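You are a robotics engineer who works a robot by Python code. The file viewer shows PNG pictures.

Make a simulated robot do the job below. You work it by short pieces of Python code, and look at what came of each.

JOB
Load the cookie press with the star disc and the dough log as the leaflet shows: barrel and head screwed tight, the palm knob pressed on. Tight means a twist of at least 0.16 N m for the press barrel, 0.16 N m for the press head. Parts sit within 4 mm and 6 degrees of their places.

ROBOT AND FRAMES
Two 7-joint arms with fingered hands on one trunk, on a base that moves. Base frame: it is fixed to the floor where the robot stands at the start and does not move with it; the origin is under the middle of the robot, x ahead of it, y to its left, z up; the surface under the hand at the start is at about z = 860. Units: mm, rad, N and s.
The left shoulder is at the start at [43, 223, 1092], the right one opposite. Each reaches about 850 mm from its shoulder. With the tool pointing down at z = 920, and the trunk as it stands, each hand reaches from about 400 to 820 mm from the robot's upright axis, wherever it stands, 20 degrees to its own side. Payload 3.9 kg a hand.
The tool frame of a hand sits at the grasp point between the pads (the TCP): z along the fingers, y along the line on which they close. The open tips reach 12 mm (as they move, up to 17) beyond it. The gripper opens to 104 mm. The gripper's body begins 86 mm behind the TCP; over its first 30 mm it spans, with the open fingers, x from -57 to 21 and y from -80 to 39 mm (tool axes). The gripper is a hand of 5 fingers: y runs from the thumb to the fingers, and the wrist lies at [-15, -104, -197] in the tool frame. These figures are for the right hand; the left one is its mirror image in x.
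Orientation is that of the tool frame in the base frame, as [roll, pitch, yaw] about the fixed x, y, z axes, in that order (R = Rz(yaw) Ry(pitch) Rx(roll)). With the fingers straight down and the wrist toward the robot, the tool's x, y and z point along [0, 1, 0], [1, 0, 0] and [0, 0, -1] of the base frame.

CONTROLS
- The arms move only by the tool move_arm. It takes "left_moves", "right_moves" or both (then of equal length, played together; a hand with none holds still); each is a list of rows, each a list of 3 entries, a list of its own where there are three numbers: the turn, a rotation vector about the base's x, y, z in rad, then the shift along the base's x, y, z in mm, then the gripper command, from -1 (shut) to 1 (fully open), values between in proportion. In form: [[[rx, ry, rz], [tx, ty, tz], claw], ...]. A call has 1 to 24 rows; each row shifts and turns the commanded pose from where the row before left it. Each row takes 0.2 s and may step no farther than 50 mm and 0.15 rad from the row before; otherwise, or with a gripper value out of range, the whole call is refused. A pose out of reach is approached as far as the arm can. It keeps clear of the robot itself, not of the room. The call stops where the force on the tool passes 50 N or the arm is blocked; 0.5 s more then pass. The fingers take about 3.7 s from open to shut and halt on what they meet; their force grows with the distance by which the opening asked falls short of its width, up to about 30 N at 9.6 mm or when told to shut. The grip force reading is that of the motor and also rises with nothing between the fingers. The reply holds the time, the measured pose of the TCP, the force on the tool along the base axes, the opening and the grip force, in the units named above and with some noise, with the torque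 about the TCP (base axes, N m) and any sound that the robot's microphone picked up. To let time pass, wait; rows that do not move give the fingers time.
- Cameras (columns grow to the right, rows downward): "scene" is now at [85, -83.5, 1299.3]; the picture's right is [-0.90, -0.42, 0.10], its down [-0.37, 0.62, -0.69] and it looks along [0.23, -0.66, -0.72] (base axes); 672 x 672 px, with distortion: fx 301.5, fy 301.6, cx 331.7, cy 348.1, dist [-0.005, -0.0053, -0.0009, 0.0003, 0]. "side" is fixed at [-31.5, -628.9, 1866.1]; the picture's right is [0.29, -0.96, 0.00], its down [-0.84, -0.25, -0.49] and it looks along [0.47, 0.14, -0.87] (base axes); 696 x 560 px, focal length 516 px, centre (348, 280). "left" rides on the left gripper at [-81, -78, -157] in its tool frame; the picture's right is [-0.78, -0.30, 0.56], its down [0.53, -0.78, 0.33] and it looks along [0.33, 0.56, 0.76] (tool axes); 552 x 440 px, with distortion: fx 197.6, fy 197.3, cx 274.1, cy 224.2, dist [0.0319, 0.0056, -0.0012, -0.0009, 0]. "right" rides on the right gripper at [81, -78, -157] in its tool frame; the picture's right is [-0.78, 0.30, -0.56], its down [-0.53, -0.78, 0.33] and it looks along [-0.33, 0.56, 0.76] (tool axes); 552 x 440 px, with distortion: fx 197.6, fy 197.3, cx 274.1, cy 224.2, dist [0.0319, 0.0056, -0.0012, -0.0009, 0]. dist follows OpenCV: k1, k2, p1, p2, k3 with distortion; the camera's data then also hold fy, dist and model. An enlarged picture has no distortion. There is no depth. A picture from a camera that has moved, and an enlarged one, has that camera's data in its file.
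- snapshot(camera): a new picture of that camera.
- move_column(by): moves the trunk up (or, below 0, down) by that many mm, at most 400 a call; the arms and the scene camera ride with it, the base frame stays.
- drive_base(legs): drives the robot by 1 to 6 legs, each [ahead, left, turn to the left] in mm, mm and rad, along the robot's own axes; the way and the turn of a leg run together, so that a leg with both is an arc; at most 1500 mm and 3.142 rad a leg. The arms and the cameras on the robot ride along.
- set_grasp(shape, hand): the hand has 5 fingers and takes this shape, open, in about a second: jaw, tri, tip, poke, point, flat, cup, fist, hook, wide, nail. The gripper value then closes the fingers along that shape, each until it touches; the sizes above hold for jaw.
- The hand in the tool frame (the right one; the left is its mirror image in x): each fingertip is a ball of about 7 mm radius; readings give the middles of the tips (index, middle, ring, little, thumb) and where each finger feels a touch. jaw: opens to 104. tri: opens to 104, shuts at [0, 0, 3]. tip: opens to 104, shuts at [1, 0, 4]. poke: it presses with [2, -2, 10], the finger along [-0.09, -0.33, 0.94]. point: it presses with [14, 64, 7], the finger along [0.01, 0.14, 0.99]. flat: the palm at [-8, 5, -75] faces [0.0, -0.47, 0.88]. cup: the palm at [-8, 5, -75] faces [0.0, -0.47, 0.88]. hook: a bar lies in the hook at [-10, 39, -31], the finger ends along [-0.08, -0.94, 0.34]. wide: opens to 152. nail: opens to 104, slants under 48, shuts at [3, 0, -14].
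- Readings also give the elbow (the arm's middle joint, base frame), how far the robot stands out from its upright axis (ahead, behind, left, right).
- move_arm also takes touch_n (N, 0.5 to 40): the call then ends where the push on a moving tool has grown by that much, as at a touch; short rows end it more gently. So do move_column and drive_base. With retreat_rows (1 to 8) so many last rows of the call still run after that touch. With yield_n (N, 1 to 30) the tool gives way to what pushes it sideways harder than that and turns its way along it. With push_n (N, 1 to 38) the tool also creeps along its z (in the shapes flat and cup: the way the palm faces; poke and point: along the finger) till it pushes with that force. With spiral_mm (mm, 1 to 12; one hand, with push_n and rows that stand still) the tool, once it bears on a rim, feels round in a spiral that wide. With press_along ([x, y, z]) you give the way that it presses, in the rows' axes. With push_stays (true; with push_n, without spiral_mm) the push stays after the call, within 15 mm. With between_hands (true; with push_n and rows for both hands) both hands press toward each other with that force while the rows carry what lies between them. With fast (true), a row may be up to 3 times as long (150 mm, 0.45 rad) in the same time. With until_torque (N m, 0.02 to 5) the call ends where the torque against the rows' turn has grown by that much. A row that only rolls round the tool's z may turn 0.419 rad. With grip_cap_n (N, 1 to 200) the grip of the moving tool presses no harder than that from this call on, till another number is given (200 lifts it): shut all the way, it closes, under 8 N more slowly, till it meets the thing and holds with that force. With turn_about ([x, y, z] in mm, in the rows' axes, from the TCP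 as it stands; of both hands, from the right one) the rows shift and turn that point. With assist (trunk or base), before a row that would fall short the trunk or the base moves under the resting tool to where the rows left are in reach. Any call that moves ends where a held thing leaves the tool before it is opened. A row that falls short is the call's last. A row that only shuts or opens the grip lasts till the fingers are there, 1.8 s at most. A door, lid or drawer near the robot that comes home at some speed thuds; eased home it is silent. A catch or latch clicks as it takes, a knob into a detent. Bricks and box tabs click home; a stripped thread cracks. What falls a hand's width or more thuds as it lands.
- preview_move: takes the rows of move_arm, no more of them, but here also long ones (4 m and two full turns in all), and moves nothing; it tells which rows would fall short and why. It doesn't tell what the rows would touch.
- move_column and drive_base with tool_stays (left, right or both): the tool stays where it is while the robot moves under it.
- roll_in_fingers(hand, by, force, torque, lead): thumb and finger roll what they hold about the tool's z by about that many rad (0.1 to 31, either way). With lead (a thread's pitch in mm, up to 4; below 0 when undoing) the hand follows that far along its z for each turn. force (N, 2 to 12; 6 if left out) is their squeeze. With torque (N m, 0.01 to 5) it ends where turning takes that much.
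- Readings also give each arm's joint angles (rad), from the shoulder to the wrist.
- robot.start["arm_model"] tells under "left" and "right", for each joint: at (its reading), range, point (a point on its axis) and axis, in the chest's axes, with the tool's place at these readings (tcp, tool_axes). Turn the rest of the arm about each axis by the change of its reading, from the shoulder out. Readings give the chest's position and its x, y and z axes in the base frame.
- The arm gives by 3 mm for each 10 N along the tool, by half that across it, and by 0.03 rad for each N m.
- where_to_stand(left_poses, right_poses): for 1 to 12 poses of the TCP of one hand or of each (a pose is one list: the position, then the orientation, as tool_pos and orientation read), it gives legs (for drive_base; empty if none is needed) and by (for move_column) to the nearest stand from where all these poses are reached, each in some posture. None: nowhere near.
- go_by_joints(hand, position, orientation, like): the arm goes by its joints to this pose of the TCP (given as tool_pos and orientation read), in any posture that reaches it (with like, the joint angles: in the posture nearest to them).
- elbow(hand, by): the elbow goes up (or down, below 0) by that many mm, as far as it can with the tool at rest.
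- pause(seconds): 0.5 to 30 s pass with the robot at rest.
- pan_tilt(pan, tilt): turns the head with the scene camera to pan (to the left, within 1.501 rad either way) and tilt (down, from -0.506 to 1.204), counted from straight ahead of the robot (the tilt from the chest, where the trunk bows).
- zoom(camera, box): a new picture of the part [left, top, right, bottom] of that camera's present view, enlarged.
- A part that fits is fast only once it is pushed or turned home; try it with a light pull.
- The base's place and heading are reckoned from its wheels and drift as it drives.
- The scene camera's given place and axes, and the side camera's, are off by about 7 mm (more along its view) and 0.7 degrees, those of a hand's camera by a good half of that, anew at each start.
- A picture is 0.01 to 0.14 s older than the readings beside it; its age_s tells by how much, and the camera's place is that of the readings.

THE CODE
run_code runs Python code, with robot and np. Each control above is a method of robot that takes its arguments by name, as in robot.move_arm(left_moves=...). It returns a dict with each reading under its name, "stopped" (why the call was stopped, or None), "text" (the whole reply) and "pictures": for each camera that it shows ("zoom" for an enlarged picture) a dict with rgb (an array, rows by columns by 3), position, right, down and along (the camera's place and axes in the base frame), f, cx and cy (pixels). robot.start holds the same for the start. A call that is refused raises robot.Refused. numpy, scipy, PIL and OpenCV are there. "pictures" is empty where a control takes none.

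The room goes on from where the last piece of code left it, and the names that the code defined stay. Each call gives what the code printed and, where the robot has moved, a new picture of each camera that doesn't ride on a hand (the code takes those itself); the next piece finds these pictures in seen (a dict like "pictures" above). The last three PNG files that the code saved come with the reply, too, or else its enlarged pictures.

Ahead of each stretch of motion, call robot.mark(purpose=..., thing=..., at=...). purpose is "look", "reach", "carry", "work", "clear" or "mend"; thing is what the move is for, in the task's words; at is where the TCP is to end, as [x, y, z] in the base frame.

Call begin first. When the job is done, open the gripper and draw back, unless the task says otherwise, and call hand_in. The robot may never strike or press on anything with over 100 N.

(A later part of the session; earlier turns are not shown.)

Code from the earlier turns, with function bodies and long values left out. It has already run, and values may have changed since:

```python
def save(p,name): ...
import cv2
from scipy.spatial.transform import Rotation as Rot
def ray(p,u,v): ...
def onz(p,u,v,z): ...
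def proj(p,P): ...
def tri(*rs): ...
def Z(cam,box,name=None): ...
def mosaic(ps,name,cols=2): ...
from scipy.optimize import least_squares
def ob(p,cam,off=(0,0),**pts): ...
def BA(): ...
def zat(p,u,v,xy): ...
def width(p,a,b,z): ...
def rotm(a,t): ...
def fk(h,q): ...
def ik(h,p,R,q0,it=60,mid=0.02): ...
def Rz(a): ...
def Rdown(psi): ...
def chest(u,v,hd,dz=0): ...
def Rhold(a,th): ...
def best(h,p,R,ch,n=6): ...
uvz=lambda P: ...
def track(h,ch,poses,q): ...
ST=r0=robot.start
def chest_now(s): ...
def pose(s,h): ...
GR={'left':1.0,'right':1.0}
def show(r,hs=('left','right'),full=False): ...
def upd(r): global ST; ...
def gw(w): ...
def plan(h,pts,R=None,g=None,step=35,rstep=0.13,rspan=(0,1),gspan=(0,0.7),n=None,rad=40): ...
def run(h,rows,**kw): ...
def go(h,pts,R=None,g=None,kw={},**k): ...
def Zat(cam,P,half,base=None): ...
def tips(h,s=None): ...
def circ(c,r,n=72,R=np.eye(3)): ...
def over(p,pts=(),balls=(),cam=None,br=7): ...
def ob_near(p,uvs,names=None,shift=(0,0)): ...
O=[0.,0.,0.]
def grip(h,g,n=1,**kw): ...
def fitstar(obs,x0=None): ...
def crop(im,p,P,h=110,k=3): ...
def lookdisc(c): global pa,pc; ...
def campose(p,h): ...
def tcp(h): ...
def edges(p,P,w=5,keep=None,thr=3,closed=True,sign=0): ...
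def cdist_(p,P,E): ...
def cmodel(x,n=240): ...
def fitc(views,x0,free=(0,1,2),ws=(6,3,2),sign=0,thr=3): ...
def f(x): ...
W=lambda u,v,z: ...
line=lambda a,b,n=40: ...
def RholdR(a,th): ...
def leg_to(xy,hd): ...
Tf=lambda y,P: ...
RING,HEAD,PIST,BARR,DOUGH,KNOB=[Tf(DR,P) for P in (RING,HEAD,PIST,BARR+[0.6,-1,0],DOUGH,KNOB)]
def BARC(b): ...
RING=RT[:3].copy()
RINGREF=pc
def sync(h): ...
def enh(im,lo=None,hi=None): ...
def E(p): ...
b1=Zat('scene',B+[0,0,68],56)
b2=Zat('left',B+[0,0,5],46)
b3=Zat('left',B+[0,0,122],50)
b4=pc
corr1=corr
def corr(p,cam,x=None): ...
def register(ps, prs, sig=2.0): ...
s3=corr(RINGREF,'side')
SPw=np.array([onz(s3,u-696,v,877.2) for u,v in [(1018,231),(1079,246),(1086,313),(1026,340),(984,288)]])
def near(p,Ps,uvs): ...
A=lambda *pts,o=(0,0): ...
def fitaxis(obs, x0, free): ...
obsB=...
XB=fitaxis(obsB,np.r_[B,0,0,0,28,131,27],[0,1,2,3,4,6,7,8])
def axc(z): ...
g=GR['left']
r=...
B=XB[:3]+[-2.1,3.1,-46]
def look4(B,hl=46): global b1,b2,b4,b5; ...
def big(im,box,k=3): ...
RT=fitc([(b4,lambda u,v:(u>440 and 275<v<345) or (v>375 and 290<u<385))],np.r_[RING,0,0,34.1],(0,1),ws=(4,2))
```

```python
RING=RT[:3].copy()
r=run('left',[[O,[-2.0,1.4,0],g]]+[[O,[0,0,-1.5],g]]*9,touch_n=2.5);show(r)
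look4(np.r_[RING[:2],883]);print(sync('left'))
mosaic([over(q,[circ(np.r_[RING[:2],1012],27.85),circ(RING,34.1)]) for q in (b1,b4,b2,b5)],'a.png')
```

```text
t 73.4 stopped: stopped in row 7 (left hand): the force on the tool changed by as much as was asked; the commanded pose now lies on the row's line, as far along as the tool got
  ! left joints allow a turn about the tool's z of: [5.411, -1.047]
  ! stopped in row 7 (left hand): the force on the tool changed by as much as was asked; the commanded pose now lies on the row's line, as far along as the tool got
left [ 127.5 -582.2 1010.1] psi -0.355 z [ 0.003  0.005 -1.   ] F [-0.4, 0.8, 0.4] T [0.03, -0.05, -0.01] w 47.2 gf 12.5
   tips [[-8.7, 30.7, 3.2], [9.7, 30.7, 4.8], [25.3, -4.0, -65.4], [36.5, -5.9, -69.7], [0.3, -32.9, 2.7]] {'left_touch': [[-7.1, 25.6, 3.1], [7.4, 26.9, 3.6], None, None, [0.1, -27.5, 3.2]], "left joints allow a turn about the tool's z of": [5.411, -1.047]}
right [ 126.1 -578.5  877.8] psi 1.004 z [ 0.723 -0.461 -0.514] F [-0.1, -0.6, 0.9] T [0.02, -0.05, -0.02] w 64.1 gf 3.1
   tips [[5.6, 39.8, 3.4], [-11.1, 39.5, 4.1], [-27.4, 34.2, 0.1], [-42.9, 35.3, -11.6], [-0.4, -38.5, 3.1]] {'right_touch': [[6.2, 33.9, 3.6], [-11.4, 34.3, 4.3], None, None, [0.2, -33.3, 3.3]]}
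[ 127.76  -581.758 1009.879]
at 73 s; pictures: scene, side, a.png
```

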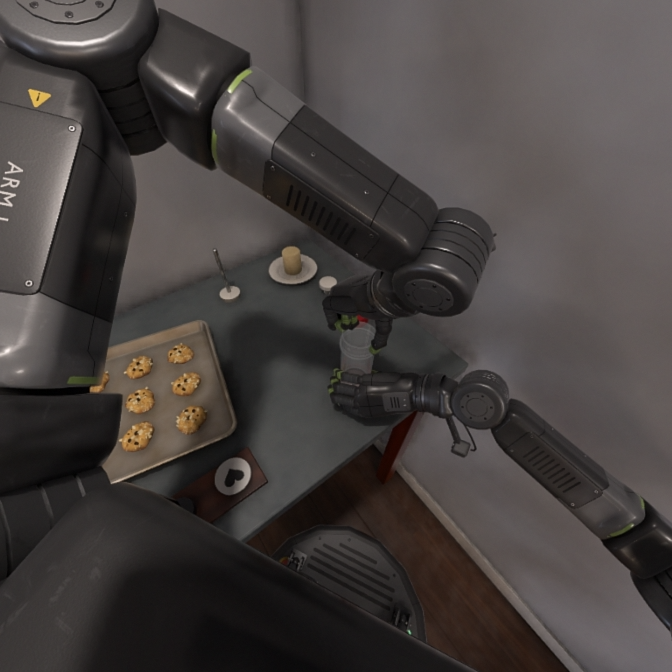

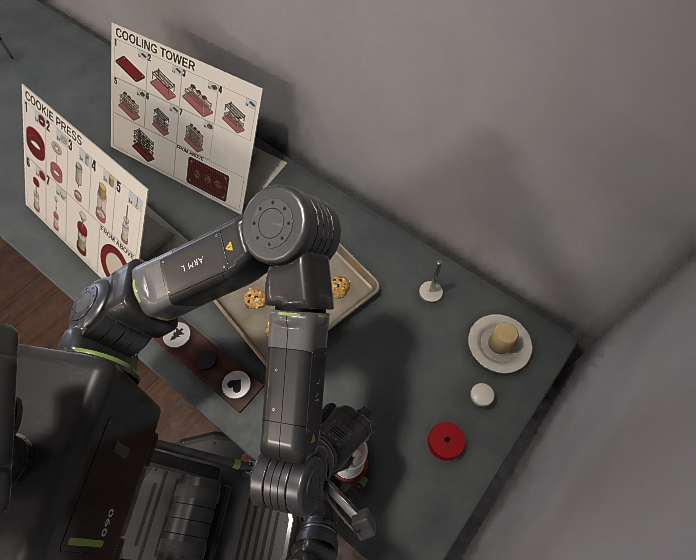

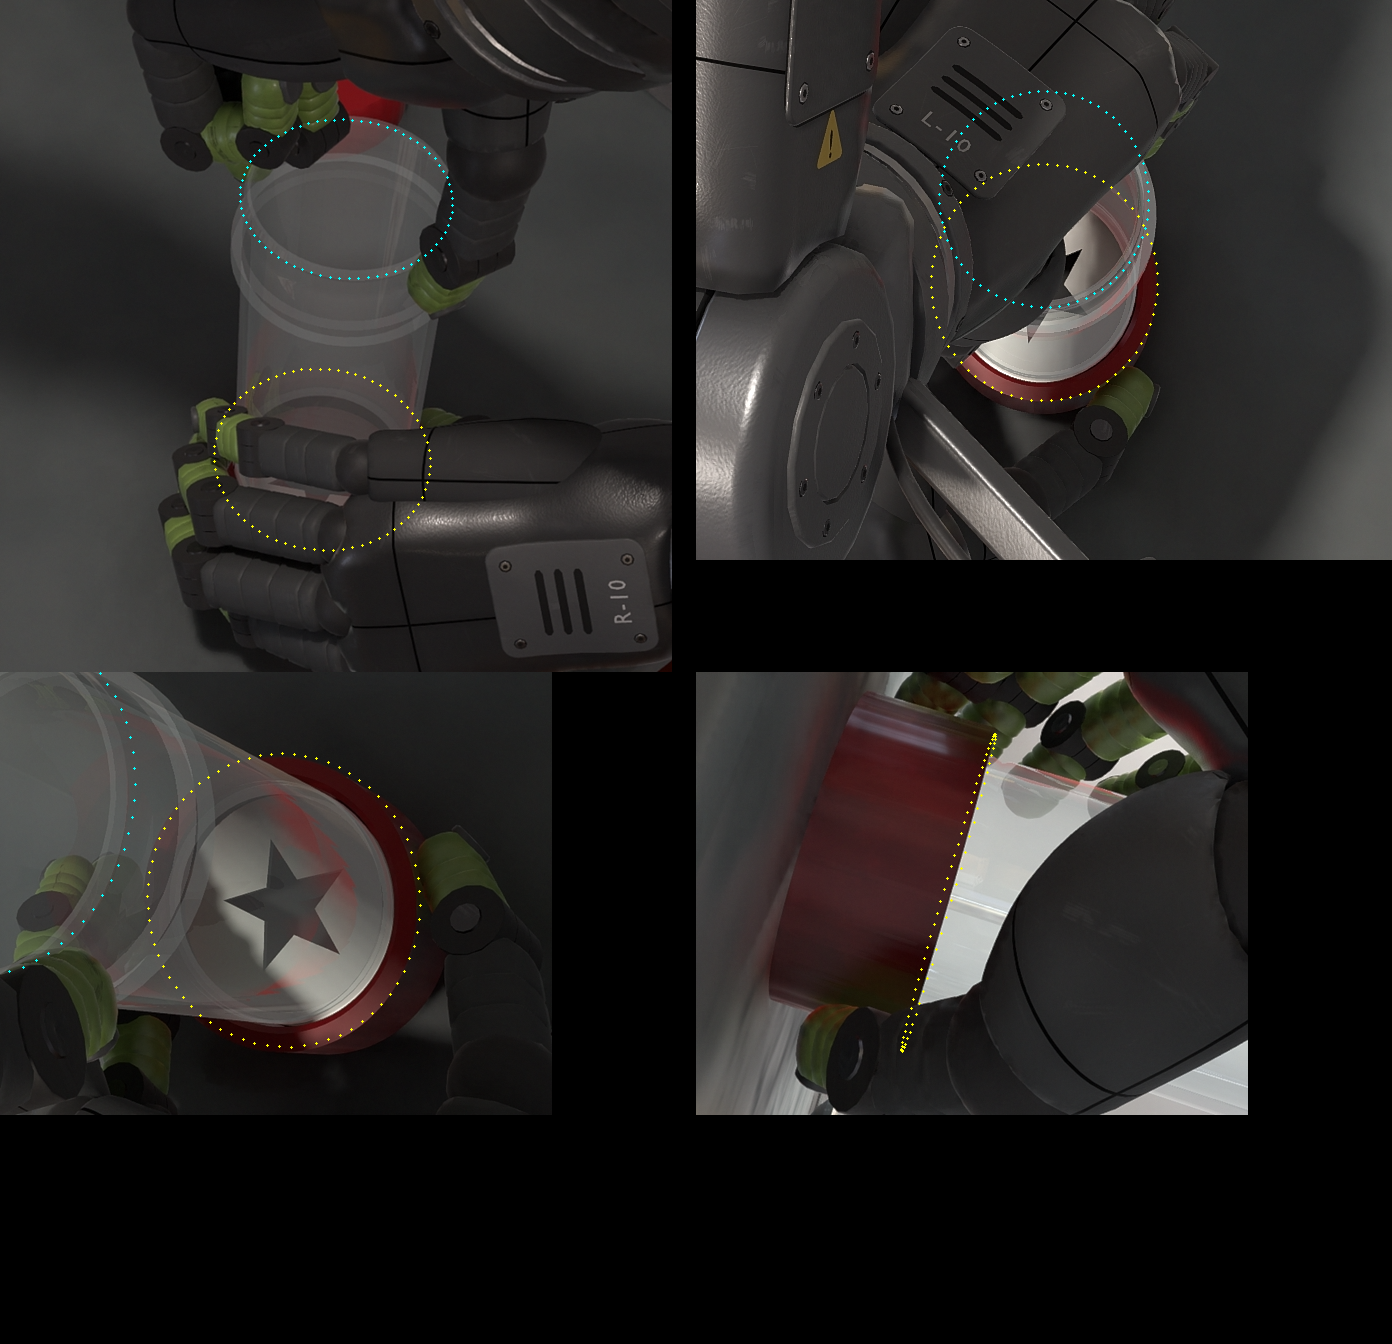

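```python
robot.mark(purpose='work',thing='press barrel',at=[RING[0],RING[1],1004])
r=run('right',[[O,O,gw(60)]]*2);show(r)
def turn(ang,n,about=(0,0,0),**kw):
    p,R=pose(ST,'left')
    r=run('left',[[[0,0,ang/n],O,GR['left']]]*n,turn_about=list(map(float,R@np.array(about,float))),**kw);show(r);print('tcp',tcp('left')[0]);return r
r=turn(-1.2,6,(0.7,-0.3,0),push_n=3,until_torque=0.12)
def lookb(ztop):
    look4(np.r_[RING[:2],883])
    mosaic([over(q,[circ(np.r_[RING[:2],ztop],27.85),circ(RING,34.1)]) for q in (b1,b4,b2,b5)],'a.png')
lookb(1011.5)
```

```text
t 75.4 stopped: None
  ! right joints allow a turn about the tool's z of: [1.745, -3.84]
left [ 127.6 -582.1 1010.3] psi -0.353 z [ 0.004  0.005 -1.   ] F [0.3, 0.2, 0.8] T [0.0, -0.04, 0.0] w 47.2 gf 13.0
   tips [[-8.7, 30.7, 3.2], [9.7, 30.7, 4.8], [25.3, -4.0, -65.4], [36.5, -5.9, -69.7], [0.3, -32.9, 2.7]] {'left_mean force': [0.36, -0.43, 0.42], 'left_touch': [[-6.7, 25.8, 4.2], [6.8, 26.6, 4.4], None, None, [-0.1, -28.2, 2.3]]}
right [ 126.6 -578.7  878.2] psi 1.004 z [ 0.723 -0.461 -0.514] F [-1.2, -0.5, -0.8] T [-0.02, -0.01, -0.03] w 62.3 gf 7.5
   tips [[5.6, 39.8, 3.4], [-11.1, 39.5, 4.1], [-27.4, 34.2, 0.1], [-42.9, 35.3, -11.6], [0.8, -38.0, 2.3]] {'right_mean force': [-0.33, -0.14, 0.0], 'right_touch': [[5.7, 33.8, 3.5], [-10.8, 33.5, 3.7], None, None, [0.7, -33.2, 3.6]], "right joints allow a turn about the tool's z of": [1.745, -3.84]}
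t 77.1 stopped: None
  ! left joints allow a turn about the tool's z of: [4.189, -2.269]
left [ 127.3 -580.4 1009.7] psi -1.552 z [ 0.008  0.006 -1.   ] F [0.4, 0.1, 0.9] T [-0.03, 0.02, 0.04] w 47.2 gf 12.8
   tips [[-8.7, 30.7, 3.2], [9.7, 30.7, 4.8], [25.3, -4.0, -65.4], [36.5, -5.9, -69.7], [0.3, -32.9, 2.7]] {'left_touch': [[-5.9, 25.8, 2.9], [7.9, 26.6, 4.2], None, None, [-0.4, -27.8, 3.9]], "left joints allow a turn about the tool's z of": [4.189, -2.269]}
right [ 127.8 -577.5  879.2] psi 1.004 z [ 0.723 -0.461 -0.514] F [0.3, -0.7, 0.1] T [0.01, -0.04, -0.03] w 61.7 gf 5.4
   tips [[5.6, 39.8, 3.4], [-11.1, 39.5, 4.1], [-27.4, 34.2, 0.1], [-42.9, 35.3, -11.6], [0.8, -38.0, 2.3]] {'right_touch': [[6.0, 34.0, 3.7], [-11.4, 34.0, 4.2], None, None, [0.1, -33.3, 3.1]]}
tcp [ 126.181 -577.825 1008.139]
at 77 s; pictures: scene, side, a.png
```

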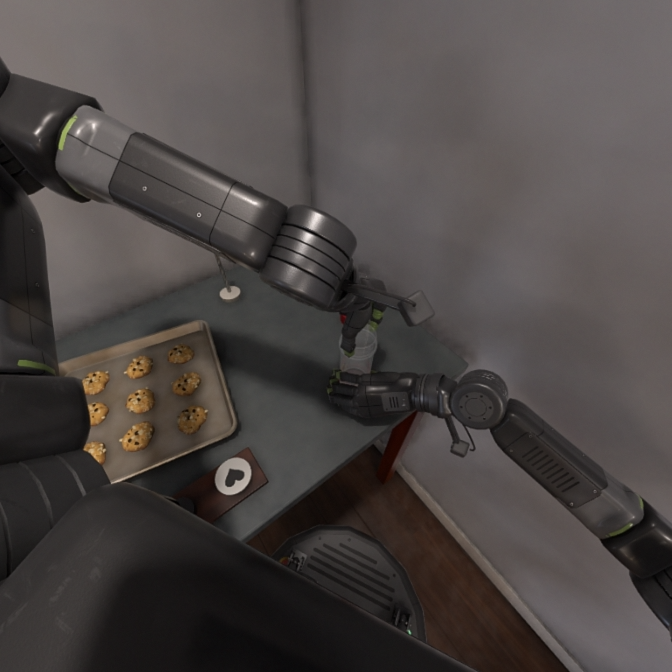

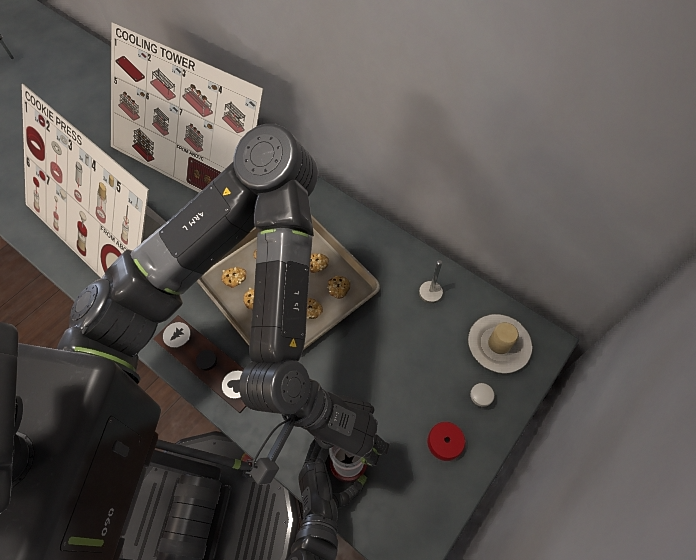

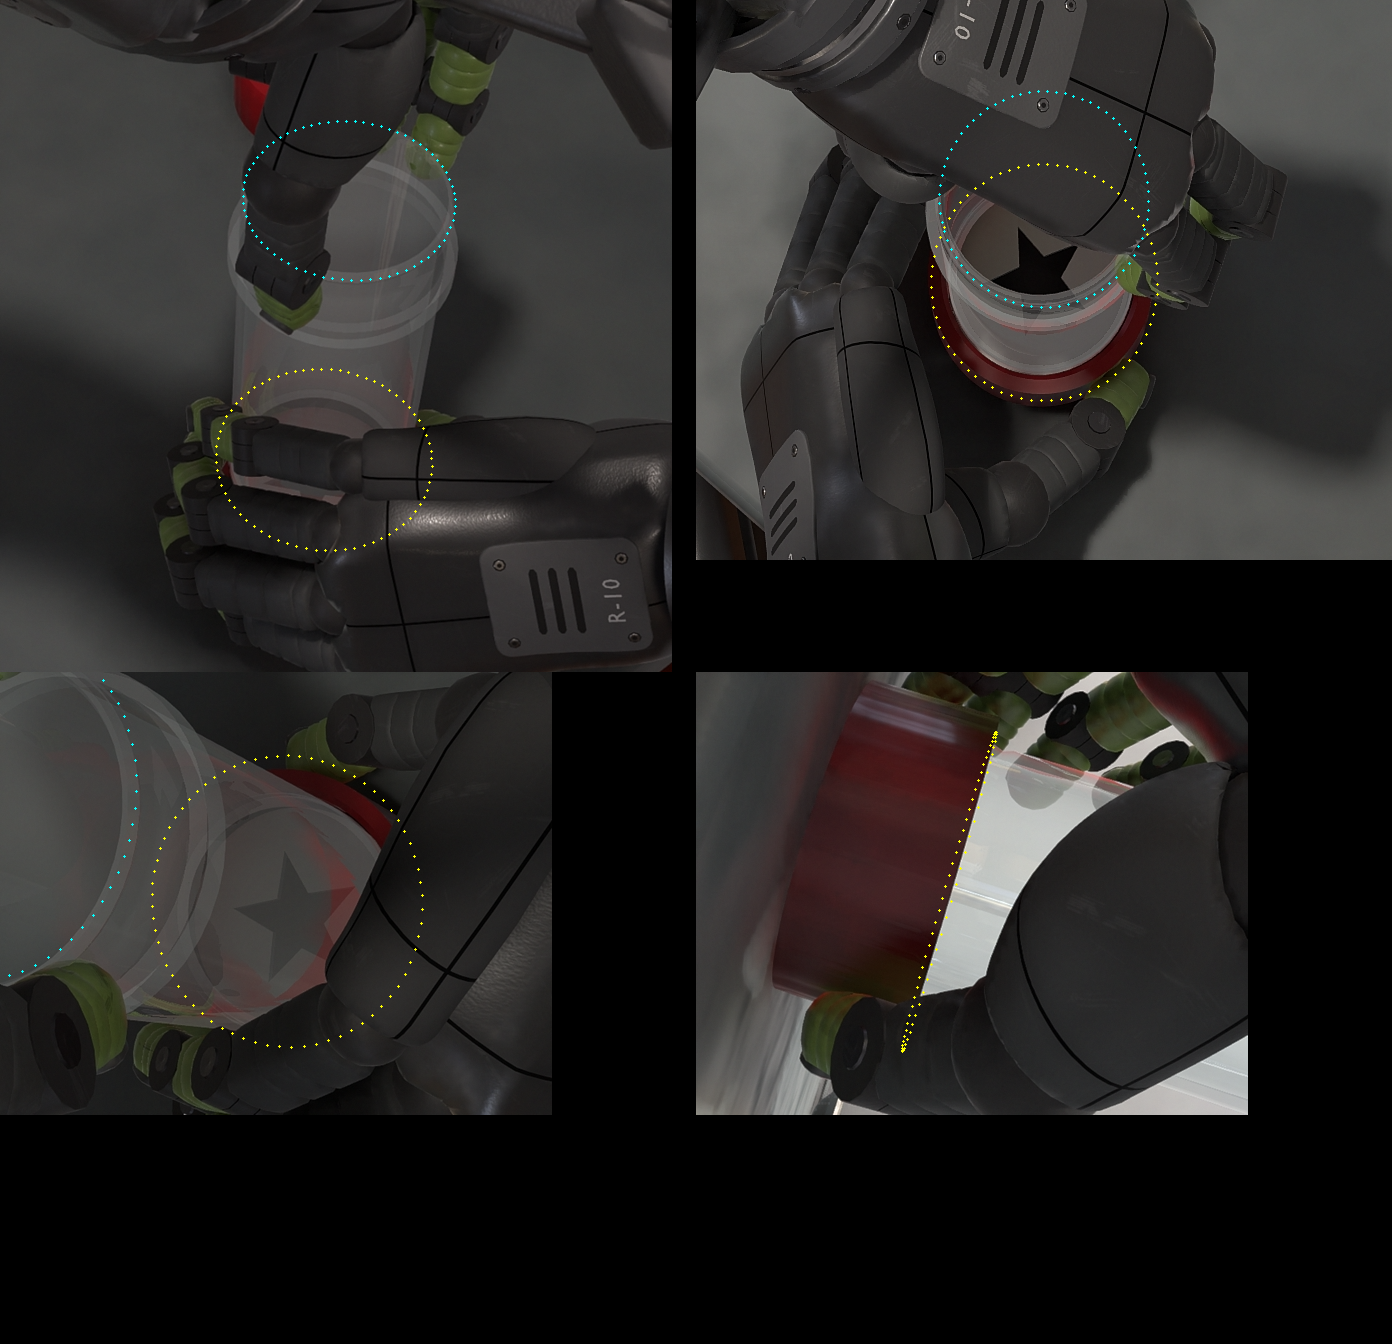

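```python
r=turn(-2.0,9,(0.7,-0.3,0),push_n=3,until_torque=0.12);print(r['left_joint angles'],uvz(np.array(r['left_elbow'])))
lookb(1010)
```

```text
t 79.4 stopped: None
  ! left joints allow a turn about the tool's z of: [2.269, -4.189]
left [ 129.1 -579.  1008.1] psi 2.732 z [-0.002 -0.003 -1.   ] F [1.7, -0.4, 2.2] T [-0.04, -0.11, 0.1] w 47.2 gf 13.2
   tips [[-8.7, 30.7, 3.2], [9.7, 30.7, 4.8], [25.3, -4.0, -65.4], [36.5, -5.9, -69.7], [0.3, -32.9, 2.7]] {'left_touch': [[-5.9, 26.2, 4.7], [6.8, 26.7, 4.8], None, None, [-1.0, -27.0, 3.7]], "left joints allow a turn about the tool's z of": [2.269, -4.189]}
right [ 127.6 -577.7  879.5] psi 1.003 z [ 0.723 -0.46  -0.515] F [-1.6, -0.7, -0.4] T [0.05, -0.02, -0.02] w 62.9 gf 7.8
   tips [[5.1, 38.9, 3.2], [-11.1, 39.5, 4.1], [-27.4, 34.2, 0.1], [-42.9, 35.3, -11.6], [1.4, -37.5, 3.2]] {'right_touch': [[5.3, 34.2, 3.9], [-10.7, 33.7, 4.2], None, None, [-0.5, -32.7, 4.4]]}
tcp [ 128.841 -578.677 1007.419]
[1.801, 0.78, -1.691, 1.752, 2.304, -1.309, -1.241] [ 548. -232. 1208.]
at 79 s; pictures: scene, side, a.png
```

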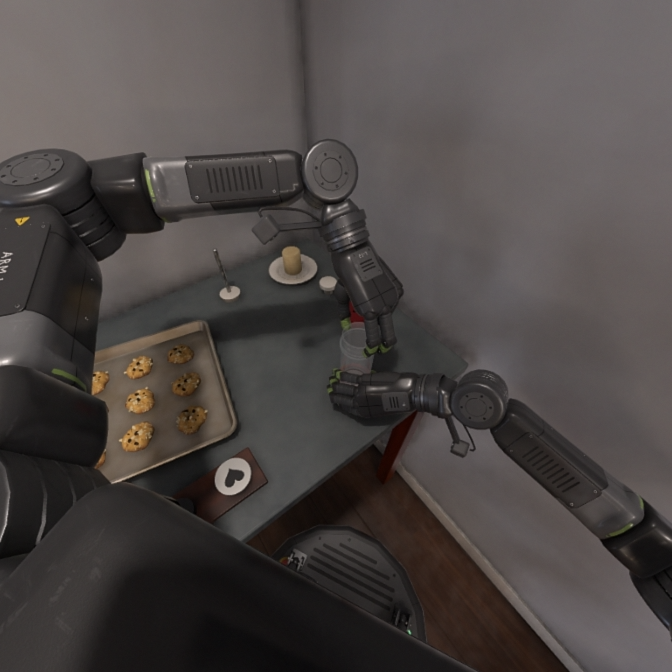

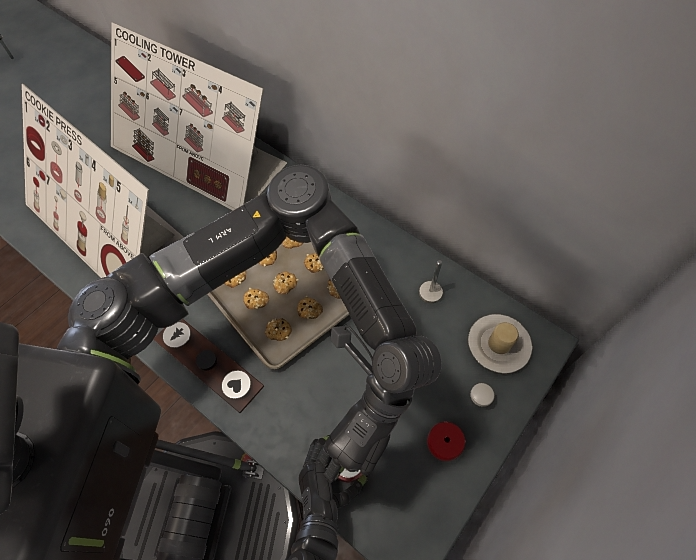

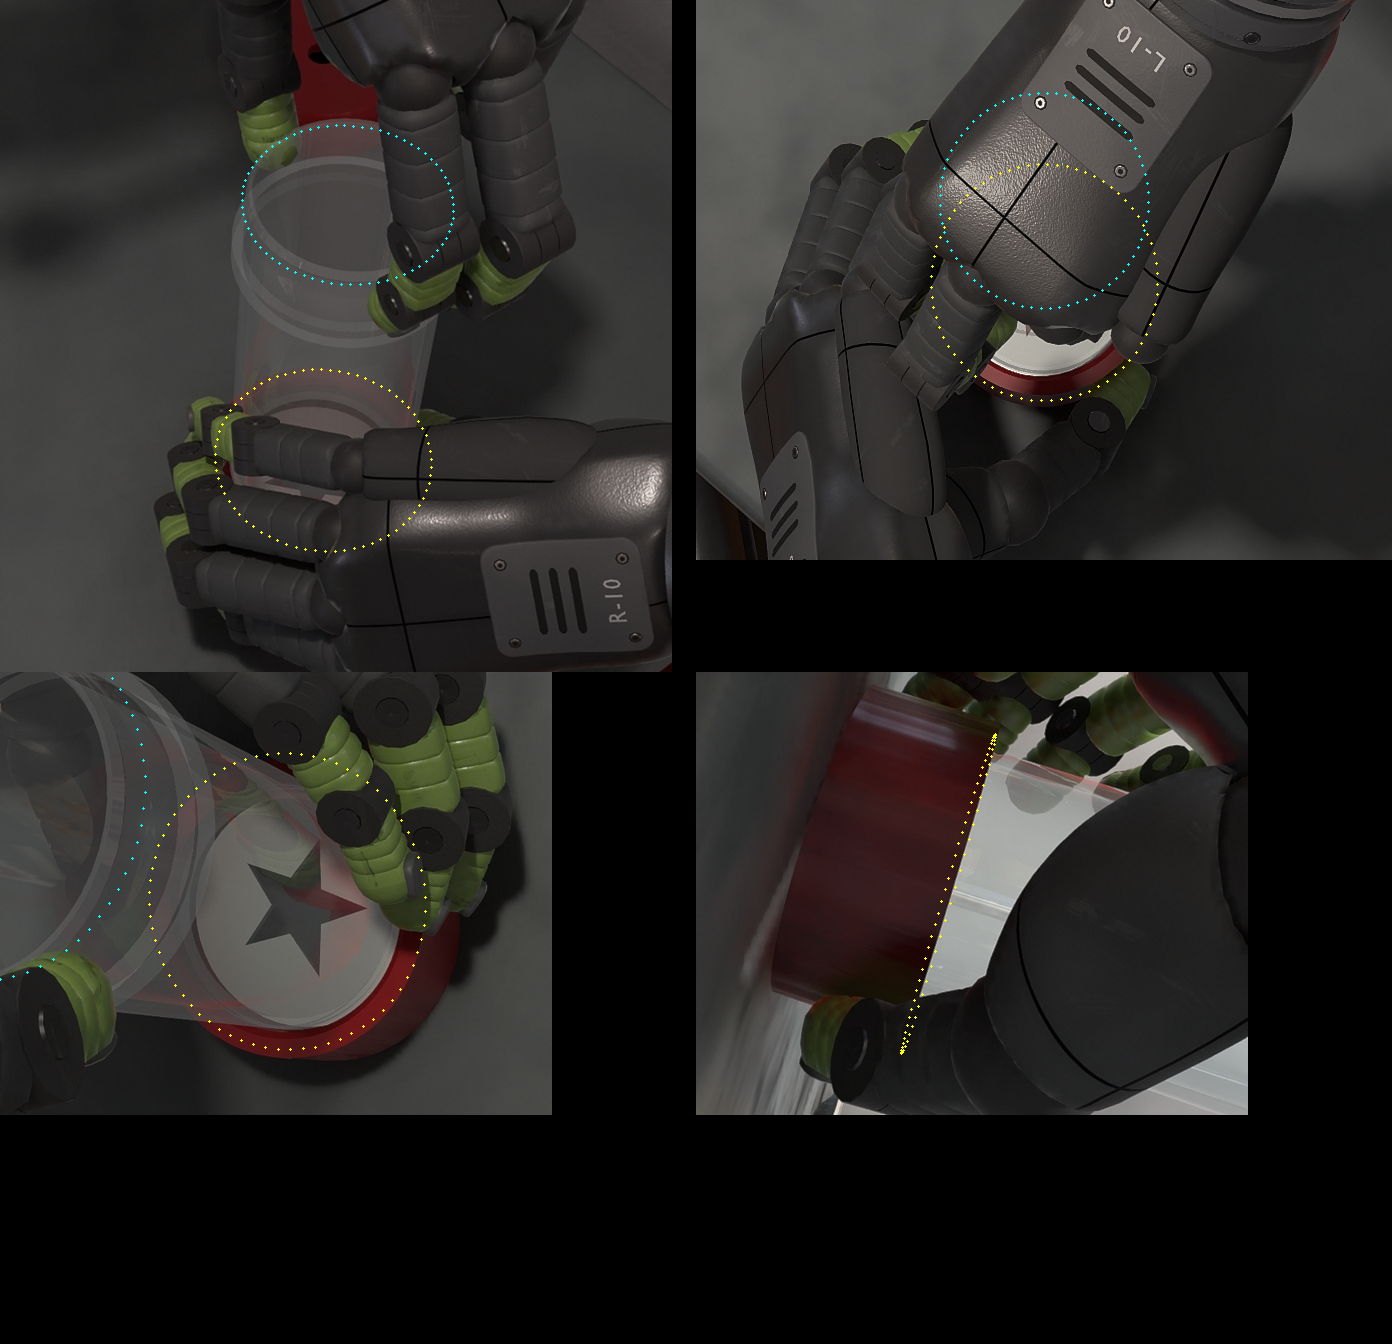

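```python
def regrip(back,n,wopen,wclose,dz=0.,cap=13):
    rows=[[O,O,gw(wopen)]]+[[[0,0,back/n],O,gw(wopen)]]*n+([[O,[0,0,dz],gw(wopen-6)]] if dz else [])+[[O,O,gw(wclose)]]*2
    r=run('left',rows,grip_cap_n=cap);show(r);return r
r=regrip(3.24,9,70,38)
t=r.get('left_touch');assert t and all(t[i] is not None for i in(0,1,4)) and not r['stopped']
print('tcp',tcp('left')[0])
r=turn(-3.3,14,(0.4,-0.2,0),push_n=3,until_torque=0.12)
lookb(1008)
```

```text
t 84.3 stopped: None
  ! left joints allow a turn about the tool's z of: [5.411, -1.047]
left [ 127.7 -579.2 1007.7] psi -0.311 z [ 0.005  0.005 -1.   ] F [0.5, -0.1, -0.1] T [-0.04, -0.04, -0.02] w 47.4 gf 13.1
   tips [[-9.0, 30.0, 4.2], [9.4, 29.8, 4.2], [25.3, -7.2, -61.8], [36.3, -7.2, -68.7], [0.4, -33.6, 3.5]] {'left_mean force': [0.35, -0.08, -0.31], 'left_touch': [[-7.1, 26.5, 3.8], [7.7, 26.0, 3.7], None, None, [-1.3, -28.3, 3.1]], "left joints allow a turn about the tool's z of": [5.411, -1.047]}
right [ 126.9 -577.3  878.4] psi 1.003 z [ 0.722 -0.461 -0.516] F [0.3, 0.2, 0.3] T [0.05, 0.05, -0.01] w 62.9 gf 8.9
   tips [[6.1, 39.8, 3.7], [-11.4, 39.4, 3.0], [-27.4, 34.2, 0.1], [-42.9, 35.3, -11.6], [0.3, -39.1, 3.2]] {'right_mean force': [-0.21, 0.14, 0.11], 'right_touch': [[5.5, 33.7, 3.8], [-10.1, 34.3, 3.5], None, None, [0.0, -33.5, 3.1]]}
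tcp [ 128.369 -579.089 1007.055]
t 87.7 stopped: None
  ! left joints allow a turn about the tool's z of: [2.094, -4.189]
left [ 130.2 -576.9 1004.5] psi 2.676 z [-0.004 -0.004 -1.   ] F [0.4, -0.3, 3.2] T [-0.04, -0.12, 0.05] w 47.0 gf 13.0
   tips [[-9.0, 30.0, 4.2], [9.4, 29.8, 4.2], [24.8, -4.4, -65.9], [37.4, -5.4, -70.9], [0.4, -33.6, 3.5]] {'left_touch': [[-6.6, 25.4, 3.8], [8.0, 24.7, 4.1], None, None, [-0.2, -29.2, 2.6]], "left joints allow a turn about the tool's z of": [2.094, -4.189]}
right [ 127.4 -577.   878.5] psi 1.004 z [ 0.723 -0.46  -0.516] F [-2.2, -0.2, 0.0] T [0.0, 0.0, -0.04] w 63.5 gf 9.5
   tips [[6.1, 39.8, 3.7], [-9.9, 38.3, 4.5], [-27.4, 34.2, 0.1], [-42.9, 35.3, -11.6], [-0.1, -37.6, 3.0]] {'right_touch': [[6.1, 33.9, 4.5], [-10.1, 34.2, 4.7], None, None, [0.4, -32.6, 2.5]]}
tcp [ 129.16  -576.994 1003.667]
at 88 s; pictures: scene, side, a.png
```

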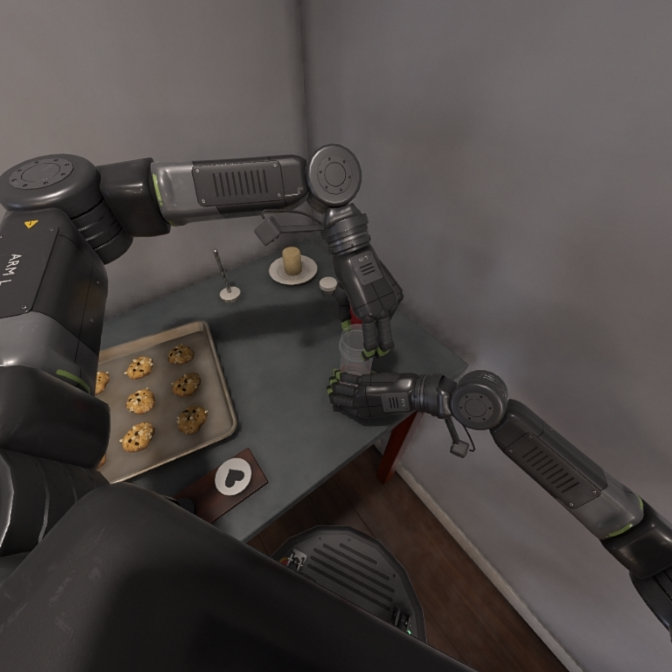

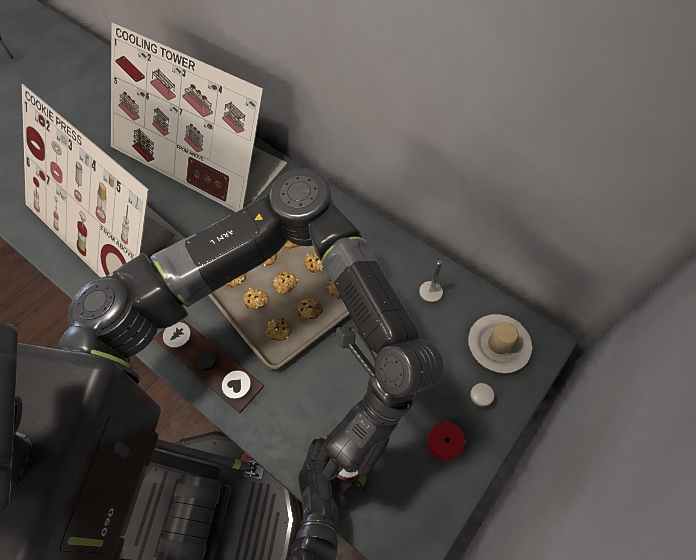

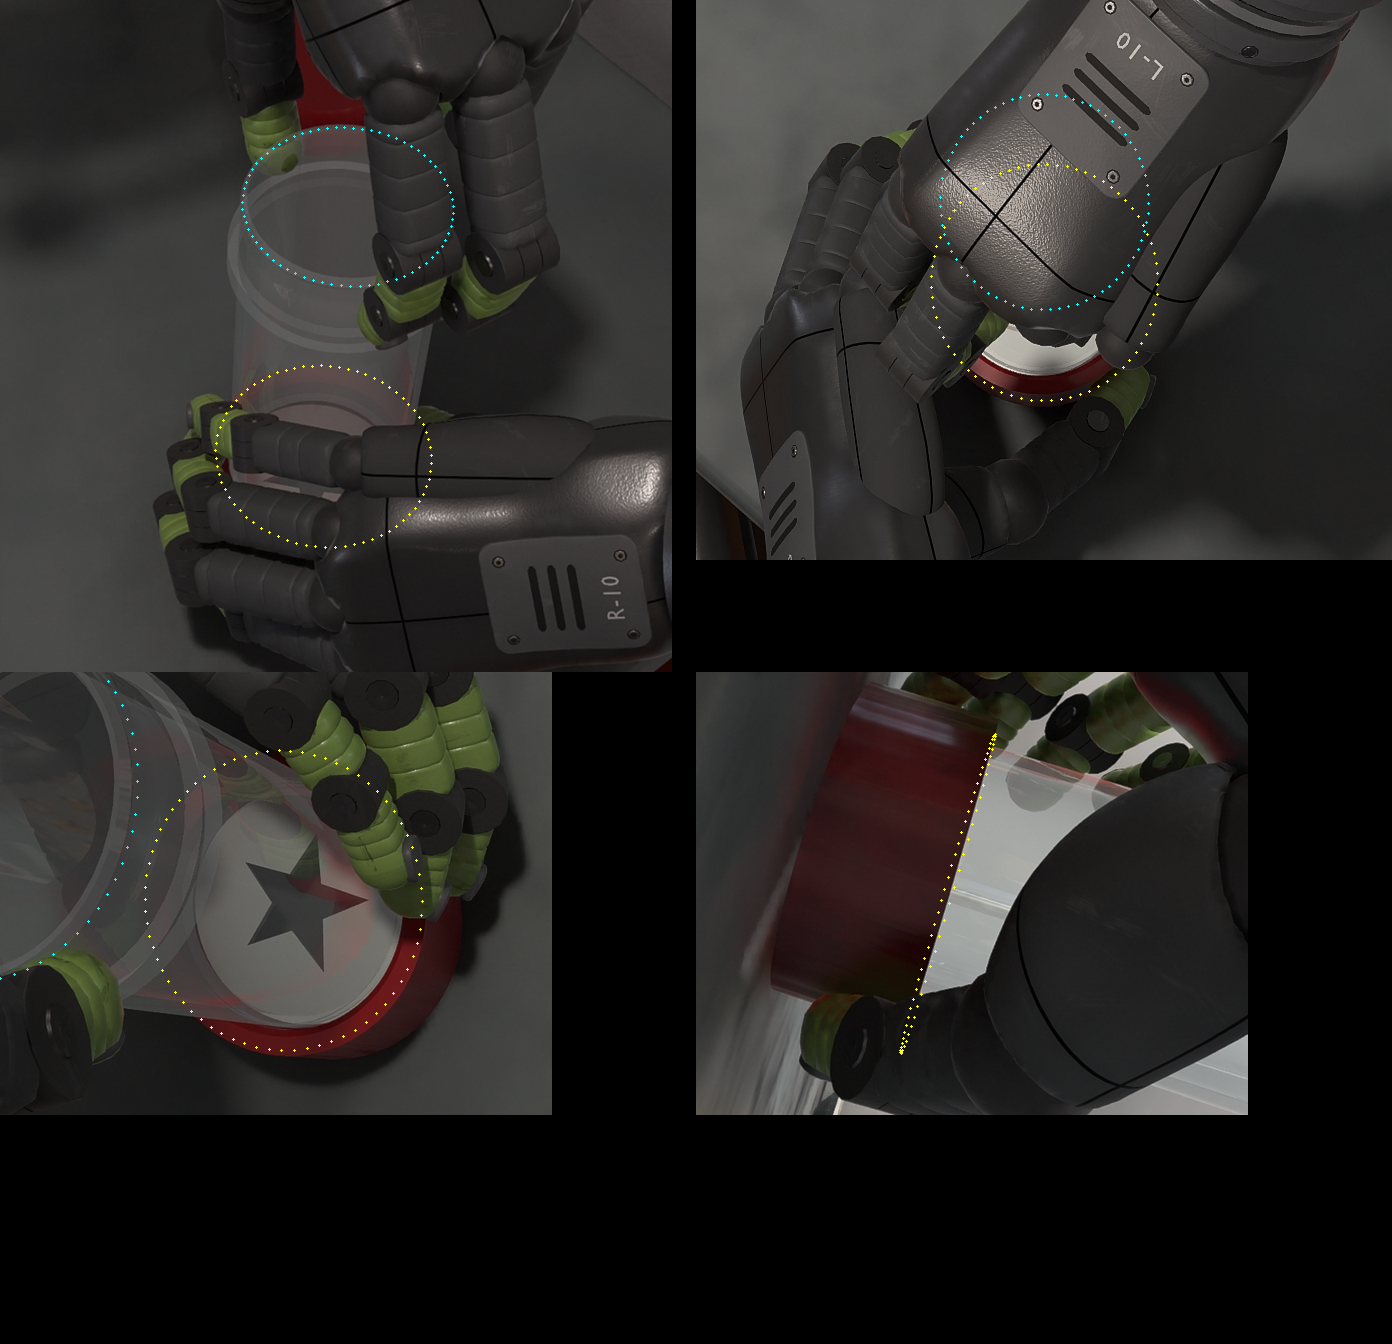

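```python
r=regrip(3.06,9,70,38,cap=15)
t=r.get('left_touch');assert t and all(t[i] is not None for i in(0,1,4)) and not r['stopped']
print('tcp',tcp('left')[0])
r=turn(-3.06,18,(0.0,-0.5,0),push_n=3,until_torque=0.15)
lookb(1006)
```

```text
t 92.6 stopped: None
  ! left joints allow a turn about the tool's z of: [5.236, -1.222]
left [ 127.8 -577.5 1003.6] psi -0.554 z [ 0.     0.007 -1.   ] F [1.6, -0.5, -0.4] T [-0.04, -0.08, 0.03] w 47.9 gf 15.2
   tips [[-9.0, 30.0, 4.2], [8.9, 31.3, 3.9], [24.8, -7.0, -61.8], [35.6, -7.0, -68.3], [-0.3, -33.0, 2.8]] {'left_mean force': [0.45, -0.63, -0.1], 'left_touch': [[-7.9, 25.9, 3.6], [6.4, 29.2, 7.4], None, None, [-0.1, -27.3, 3.2]], "left joints allow a turn about the tool's z of": [5.236, -1.222]}
right [ 127.  -577.3  878.6] psi 1.003 z [ 0.722 -0.462 -0.516] F [-2.0, 0.1, -0.3] T [-0.01, -0.02, -0.02] w 61.4 gf 7.2
   tips [[6.1, 39.8, 3.7], [-9.9, 38.3, 4.5], [-27.4, 34.2, 0.1], [-42.9, 35.3, -11.6], [0.4, -38.3, 3.3]] {'right_mean force': [-0.52, 0.5, -0.1], 'right_touch': [[6.7, 34.4, 3.5], [-9.9, 34.3, 2.6], None, None, [0.2, -33.2, 2.8]]}
tcp [ 128.134 -578.797 1001.626]
t 96.7 stopped: None
  ! left joints allow a turn about the tool's z of: [2.094, -4.189]
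left [ 127.5 -577.6 1000.3] psi 2.672 z [ 0.001 -0.004 -1.   ] F [1.8, -1.2, 2.1] T [-0.1, -0.15, 0.03] w 47.7 gf 14.5
   tips [[-9.0, 30.0, 4.2], [8.9, 31.3, 3.9], [24.8, -5.1, -64.0], [37.2, -6.4, -70.5], [-0.5, -33.4, 3.1]] {'left_touch': [[-7.9, 25.0, 4.6], [6.6, 27.0, 7.5], None, None, [-0.4, -29.3, 2.4]], "left joints allow a turn about the tool's z of": [2.094, -4.189]}
right [ 127.3 -577.   878.4] psi 1.004 z [ 0.722 -0.46  -0.517] F [-1.4, 1.5, -0.4] T [-0.01, 0.04, -0.03] w 62.0 gf 5.1
   tips [[6.1, 39.8, 3.7], [-9.9, 38.3, 4.5], [-27.4, 34.2, 0.1], [-42.9, 35.3, -11.6], [0.4, -39.6, 2.3]] {'right_touch': [[6.1, 33.8, 3.4], [-9.9, 34.4, 3.1], None, None, [1.0, -32.8, 2.8]]}
tcp [ 128.665 -577.824  999.234]
at 97 s; pictures: scene, side, a.png
```

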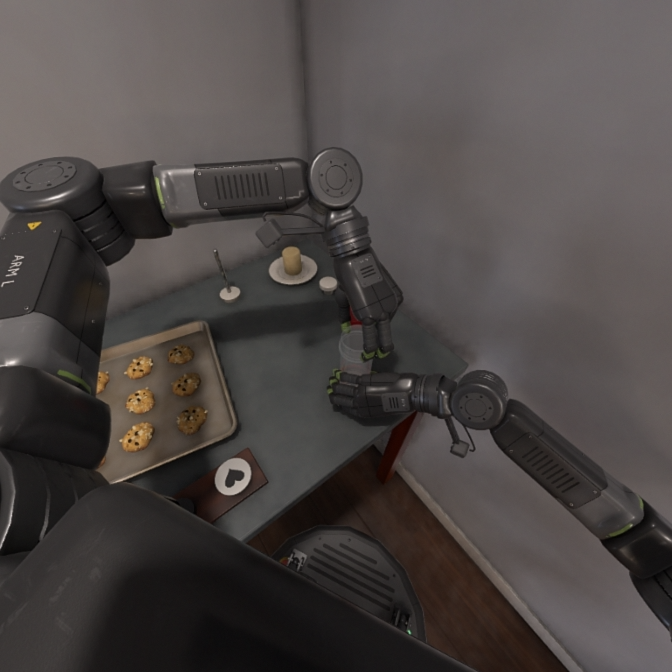

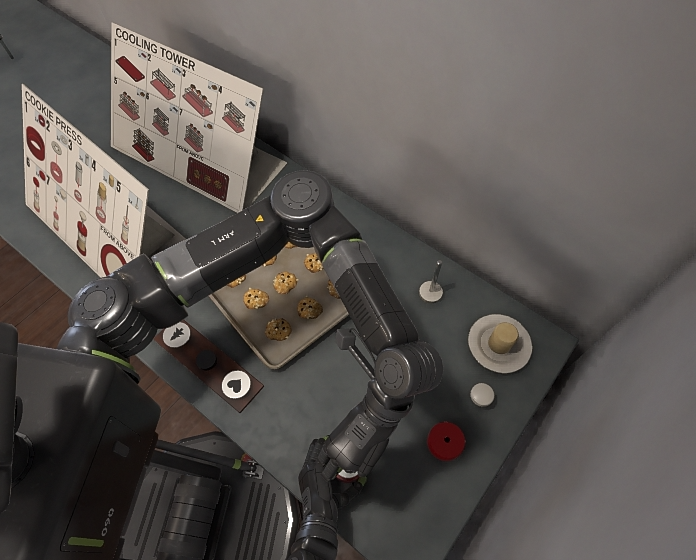

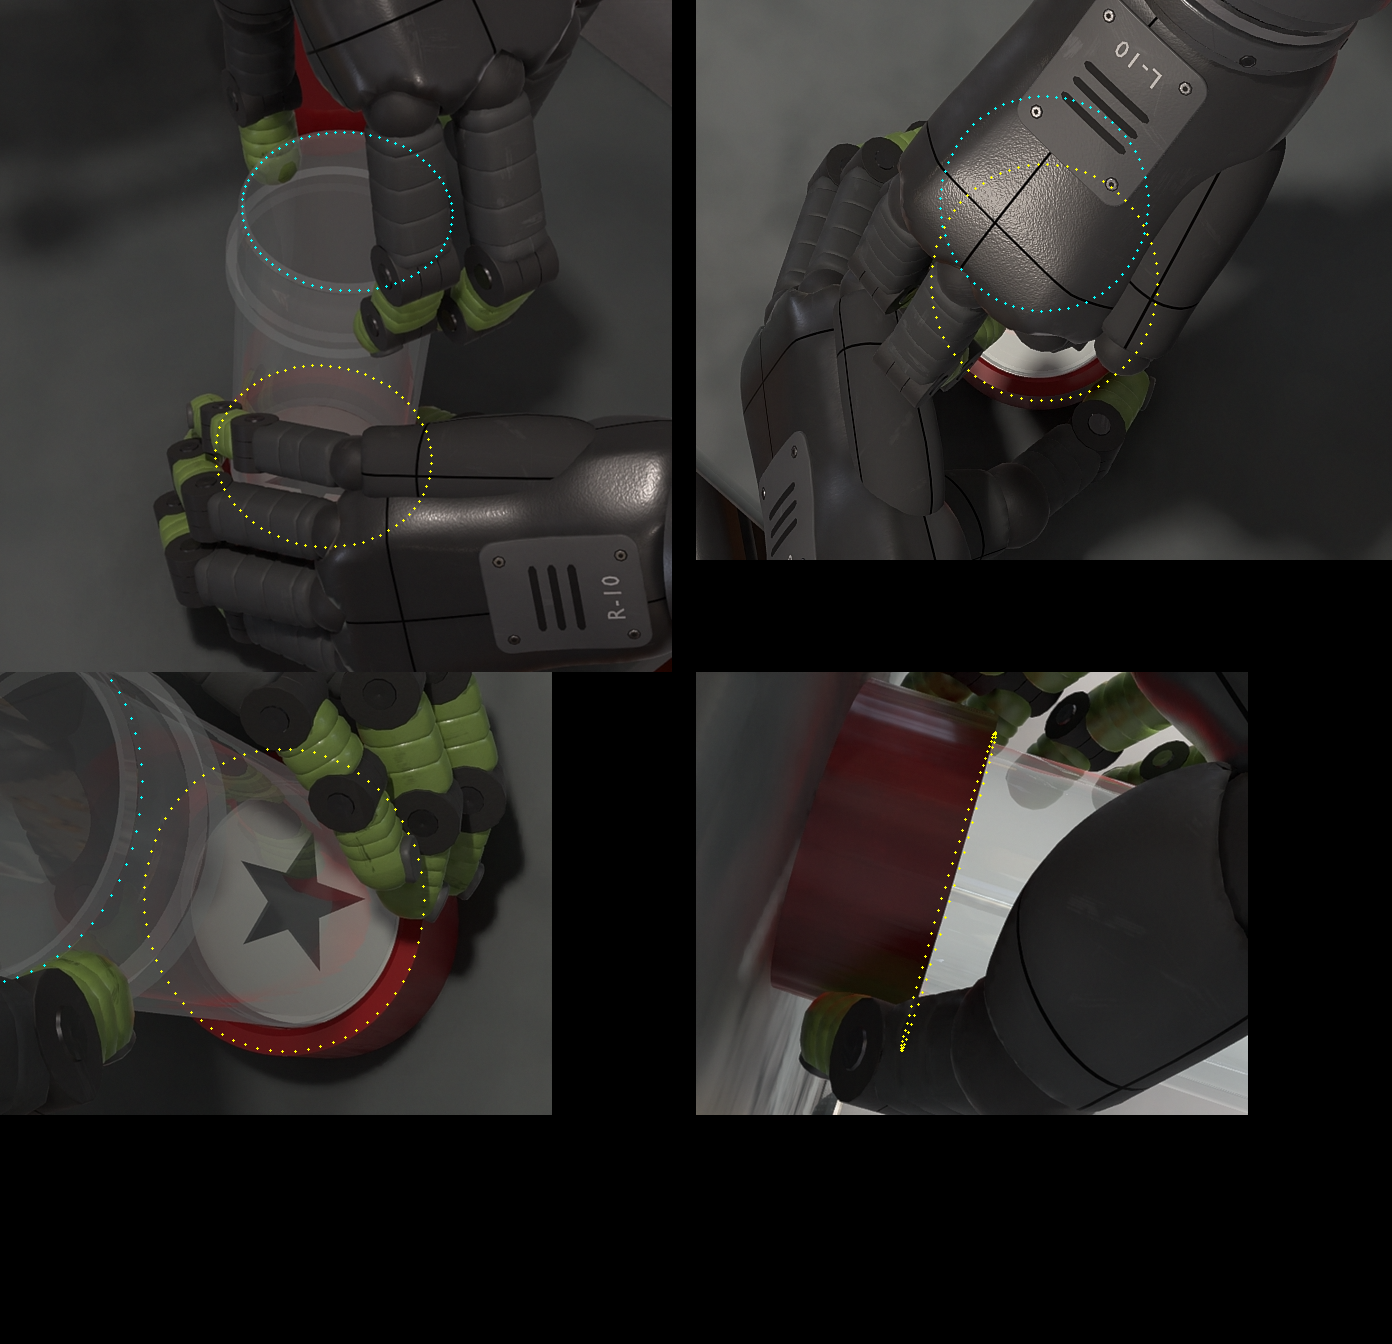

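```python
rows=[[O,O,gw(70)],[O,[0.8,-0.8,4],gw(70)]]+[[[0,0,2.7/8],O,gw(70)]]*8
r=run('left',rows)
r=upd(robot.move_arm(left_moves=[[O,O,gw(38)]]*2,right_moves=[[O,O,gw(54)]]*2,grip_cap_n=15));GR['left']=gw(38);GR['right']=gw(54);show(r)
t=r.get('left_touch');assert t and all(t[i] is not None for i in(0,1,4)) and not r['stopped']
print('tcp',tcp('left')[0])
r=turn(-2.6,24,(0.0,-0.5,0),push_n=3,until_torque=0.15)
lookb(1005.5)
```

```text
t 101.9 stopped: None
  ! left joints allow a turn about the tool's z of: [4.887, -1.571]
  ! right joints allow a turn about the tool's z of: [1.745, -3.84]
left [ 128.7 -578.3 1003.5] psi -0.912 z [ 0.001  0.005 -1.   ] F [0.3, -0.6, 0.7] T [-0.04, -0.04, 0.01] w 47.4 gf 15.5
   tips [[-9.9, 30.4, 4.2], [9.2, 31.0, 4.5], [25.0, -8.3, -62.0], [35.7, -8.0, -67.5], [-0.2, -32.7, 3.0]] {'left_mean force': [0.35, -0.24, 0.05], 'left_touch': [[-8.0, 25.2, 4.3], [8.4, 25.8, 3.2], None, None, [0.5, -28.1, 3.5]], "left joints allow a turn about the tool's z of": [4.887, -1.571]}
right [ 127.1 -577.2  878.7] psi 1.004 z [ 0.723 -0.461 -0.515] F [0.2, -0.1, 0.1] T [-0.03, -0.06, -0.02] w 61.2 gf 15.3
   tips [[6.1, 39.8, 3.7], [-9.9, 38.3, 4.5], [-27.7, 33.1, -0.4], [-42.9, 35.3, -11.6], [0.3, -36.8, 3.4]] {'right_mean force': [-0.31, 0.3, 0.09], 'right_touch': [[6.0, 34.6, 3.3], [-9.6, 34.3, 3.9], None, None, [0.1, -31.3, 2.9]], "right joints allow a turn about the tool's z of": [1.745, -3.84]}
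tcp [ 129.41  -578.536 1002.572]
t 107.1 stopped: None
  ! left joints allow a turn about the tool's z of: [2.269, -4.189]
left [ 127.6 -577.5 1001.9] psi 2.774 z [ 0.003 -0.007 -1.   ] F [2.4, -1.1, 2.7] T [-0.02, -0.18, 0.03] w 46.6 gf 14.9
   tips [[-9.9, 30.4, 4.2], [9.2, 31.0, 4.5], [25.9, -3.3, -64.9], [36.8, -4.6, -71.1], [-0.9, -33.1, 2.6]] {'left_touch': [[-7.9, 24.9, 4.5], [8.1, 26.1, 4.3], None, None, [0.2, -27.5, 3.6]], "left joints allow a turn about the tool's z of": [2.269, -4.189]}
right [ 127.1 -577.3  878.4] psi 1.001 z [ 0.722 -0.461 -0.517] F [-0.1, 0.5, -0.6] T [0.04, 0.0, -0.08] w 60.3 gf 14.6
   tips [[6.1, 39.8, 3.7], [-10.7, 38.3, 4.3], [-27.8, 32.6, -0.2], [-42.9, 35.3, -11.6], [0.3, -36.8, 3.4]] {'right_touch': [[5.9, 33.9, 3.9], [-10.8, 34.1, 4.0], [-25.9, 26.9, -1.9], None, [-0.5, -31.8, 2.8]]}
tcp [ 127.995 -578.463 1001.299]
at 107 s; pictures: scene, side, a.png
```

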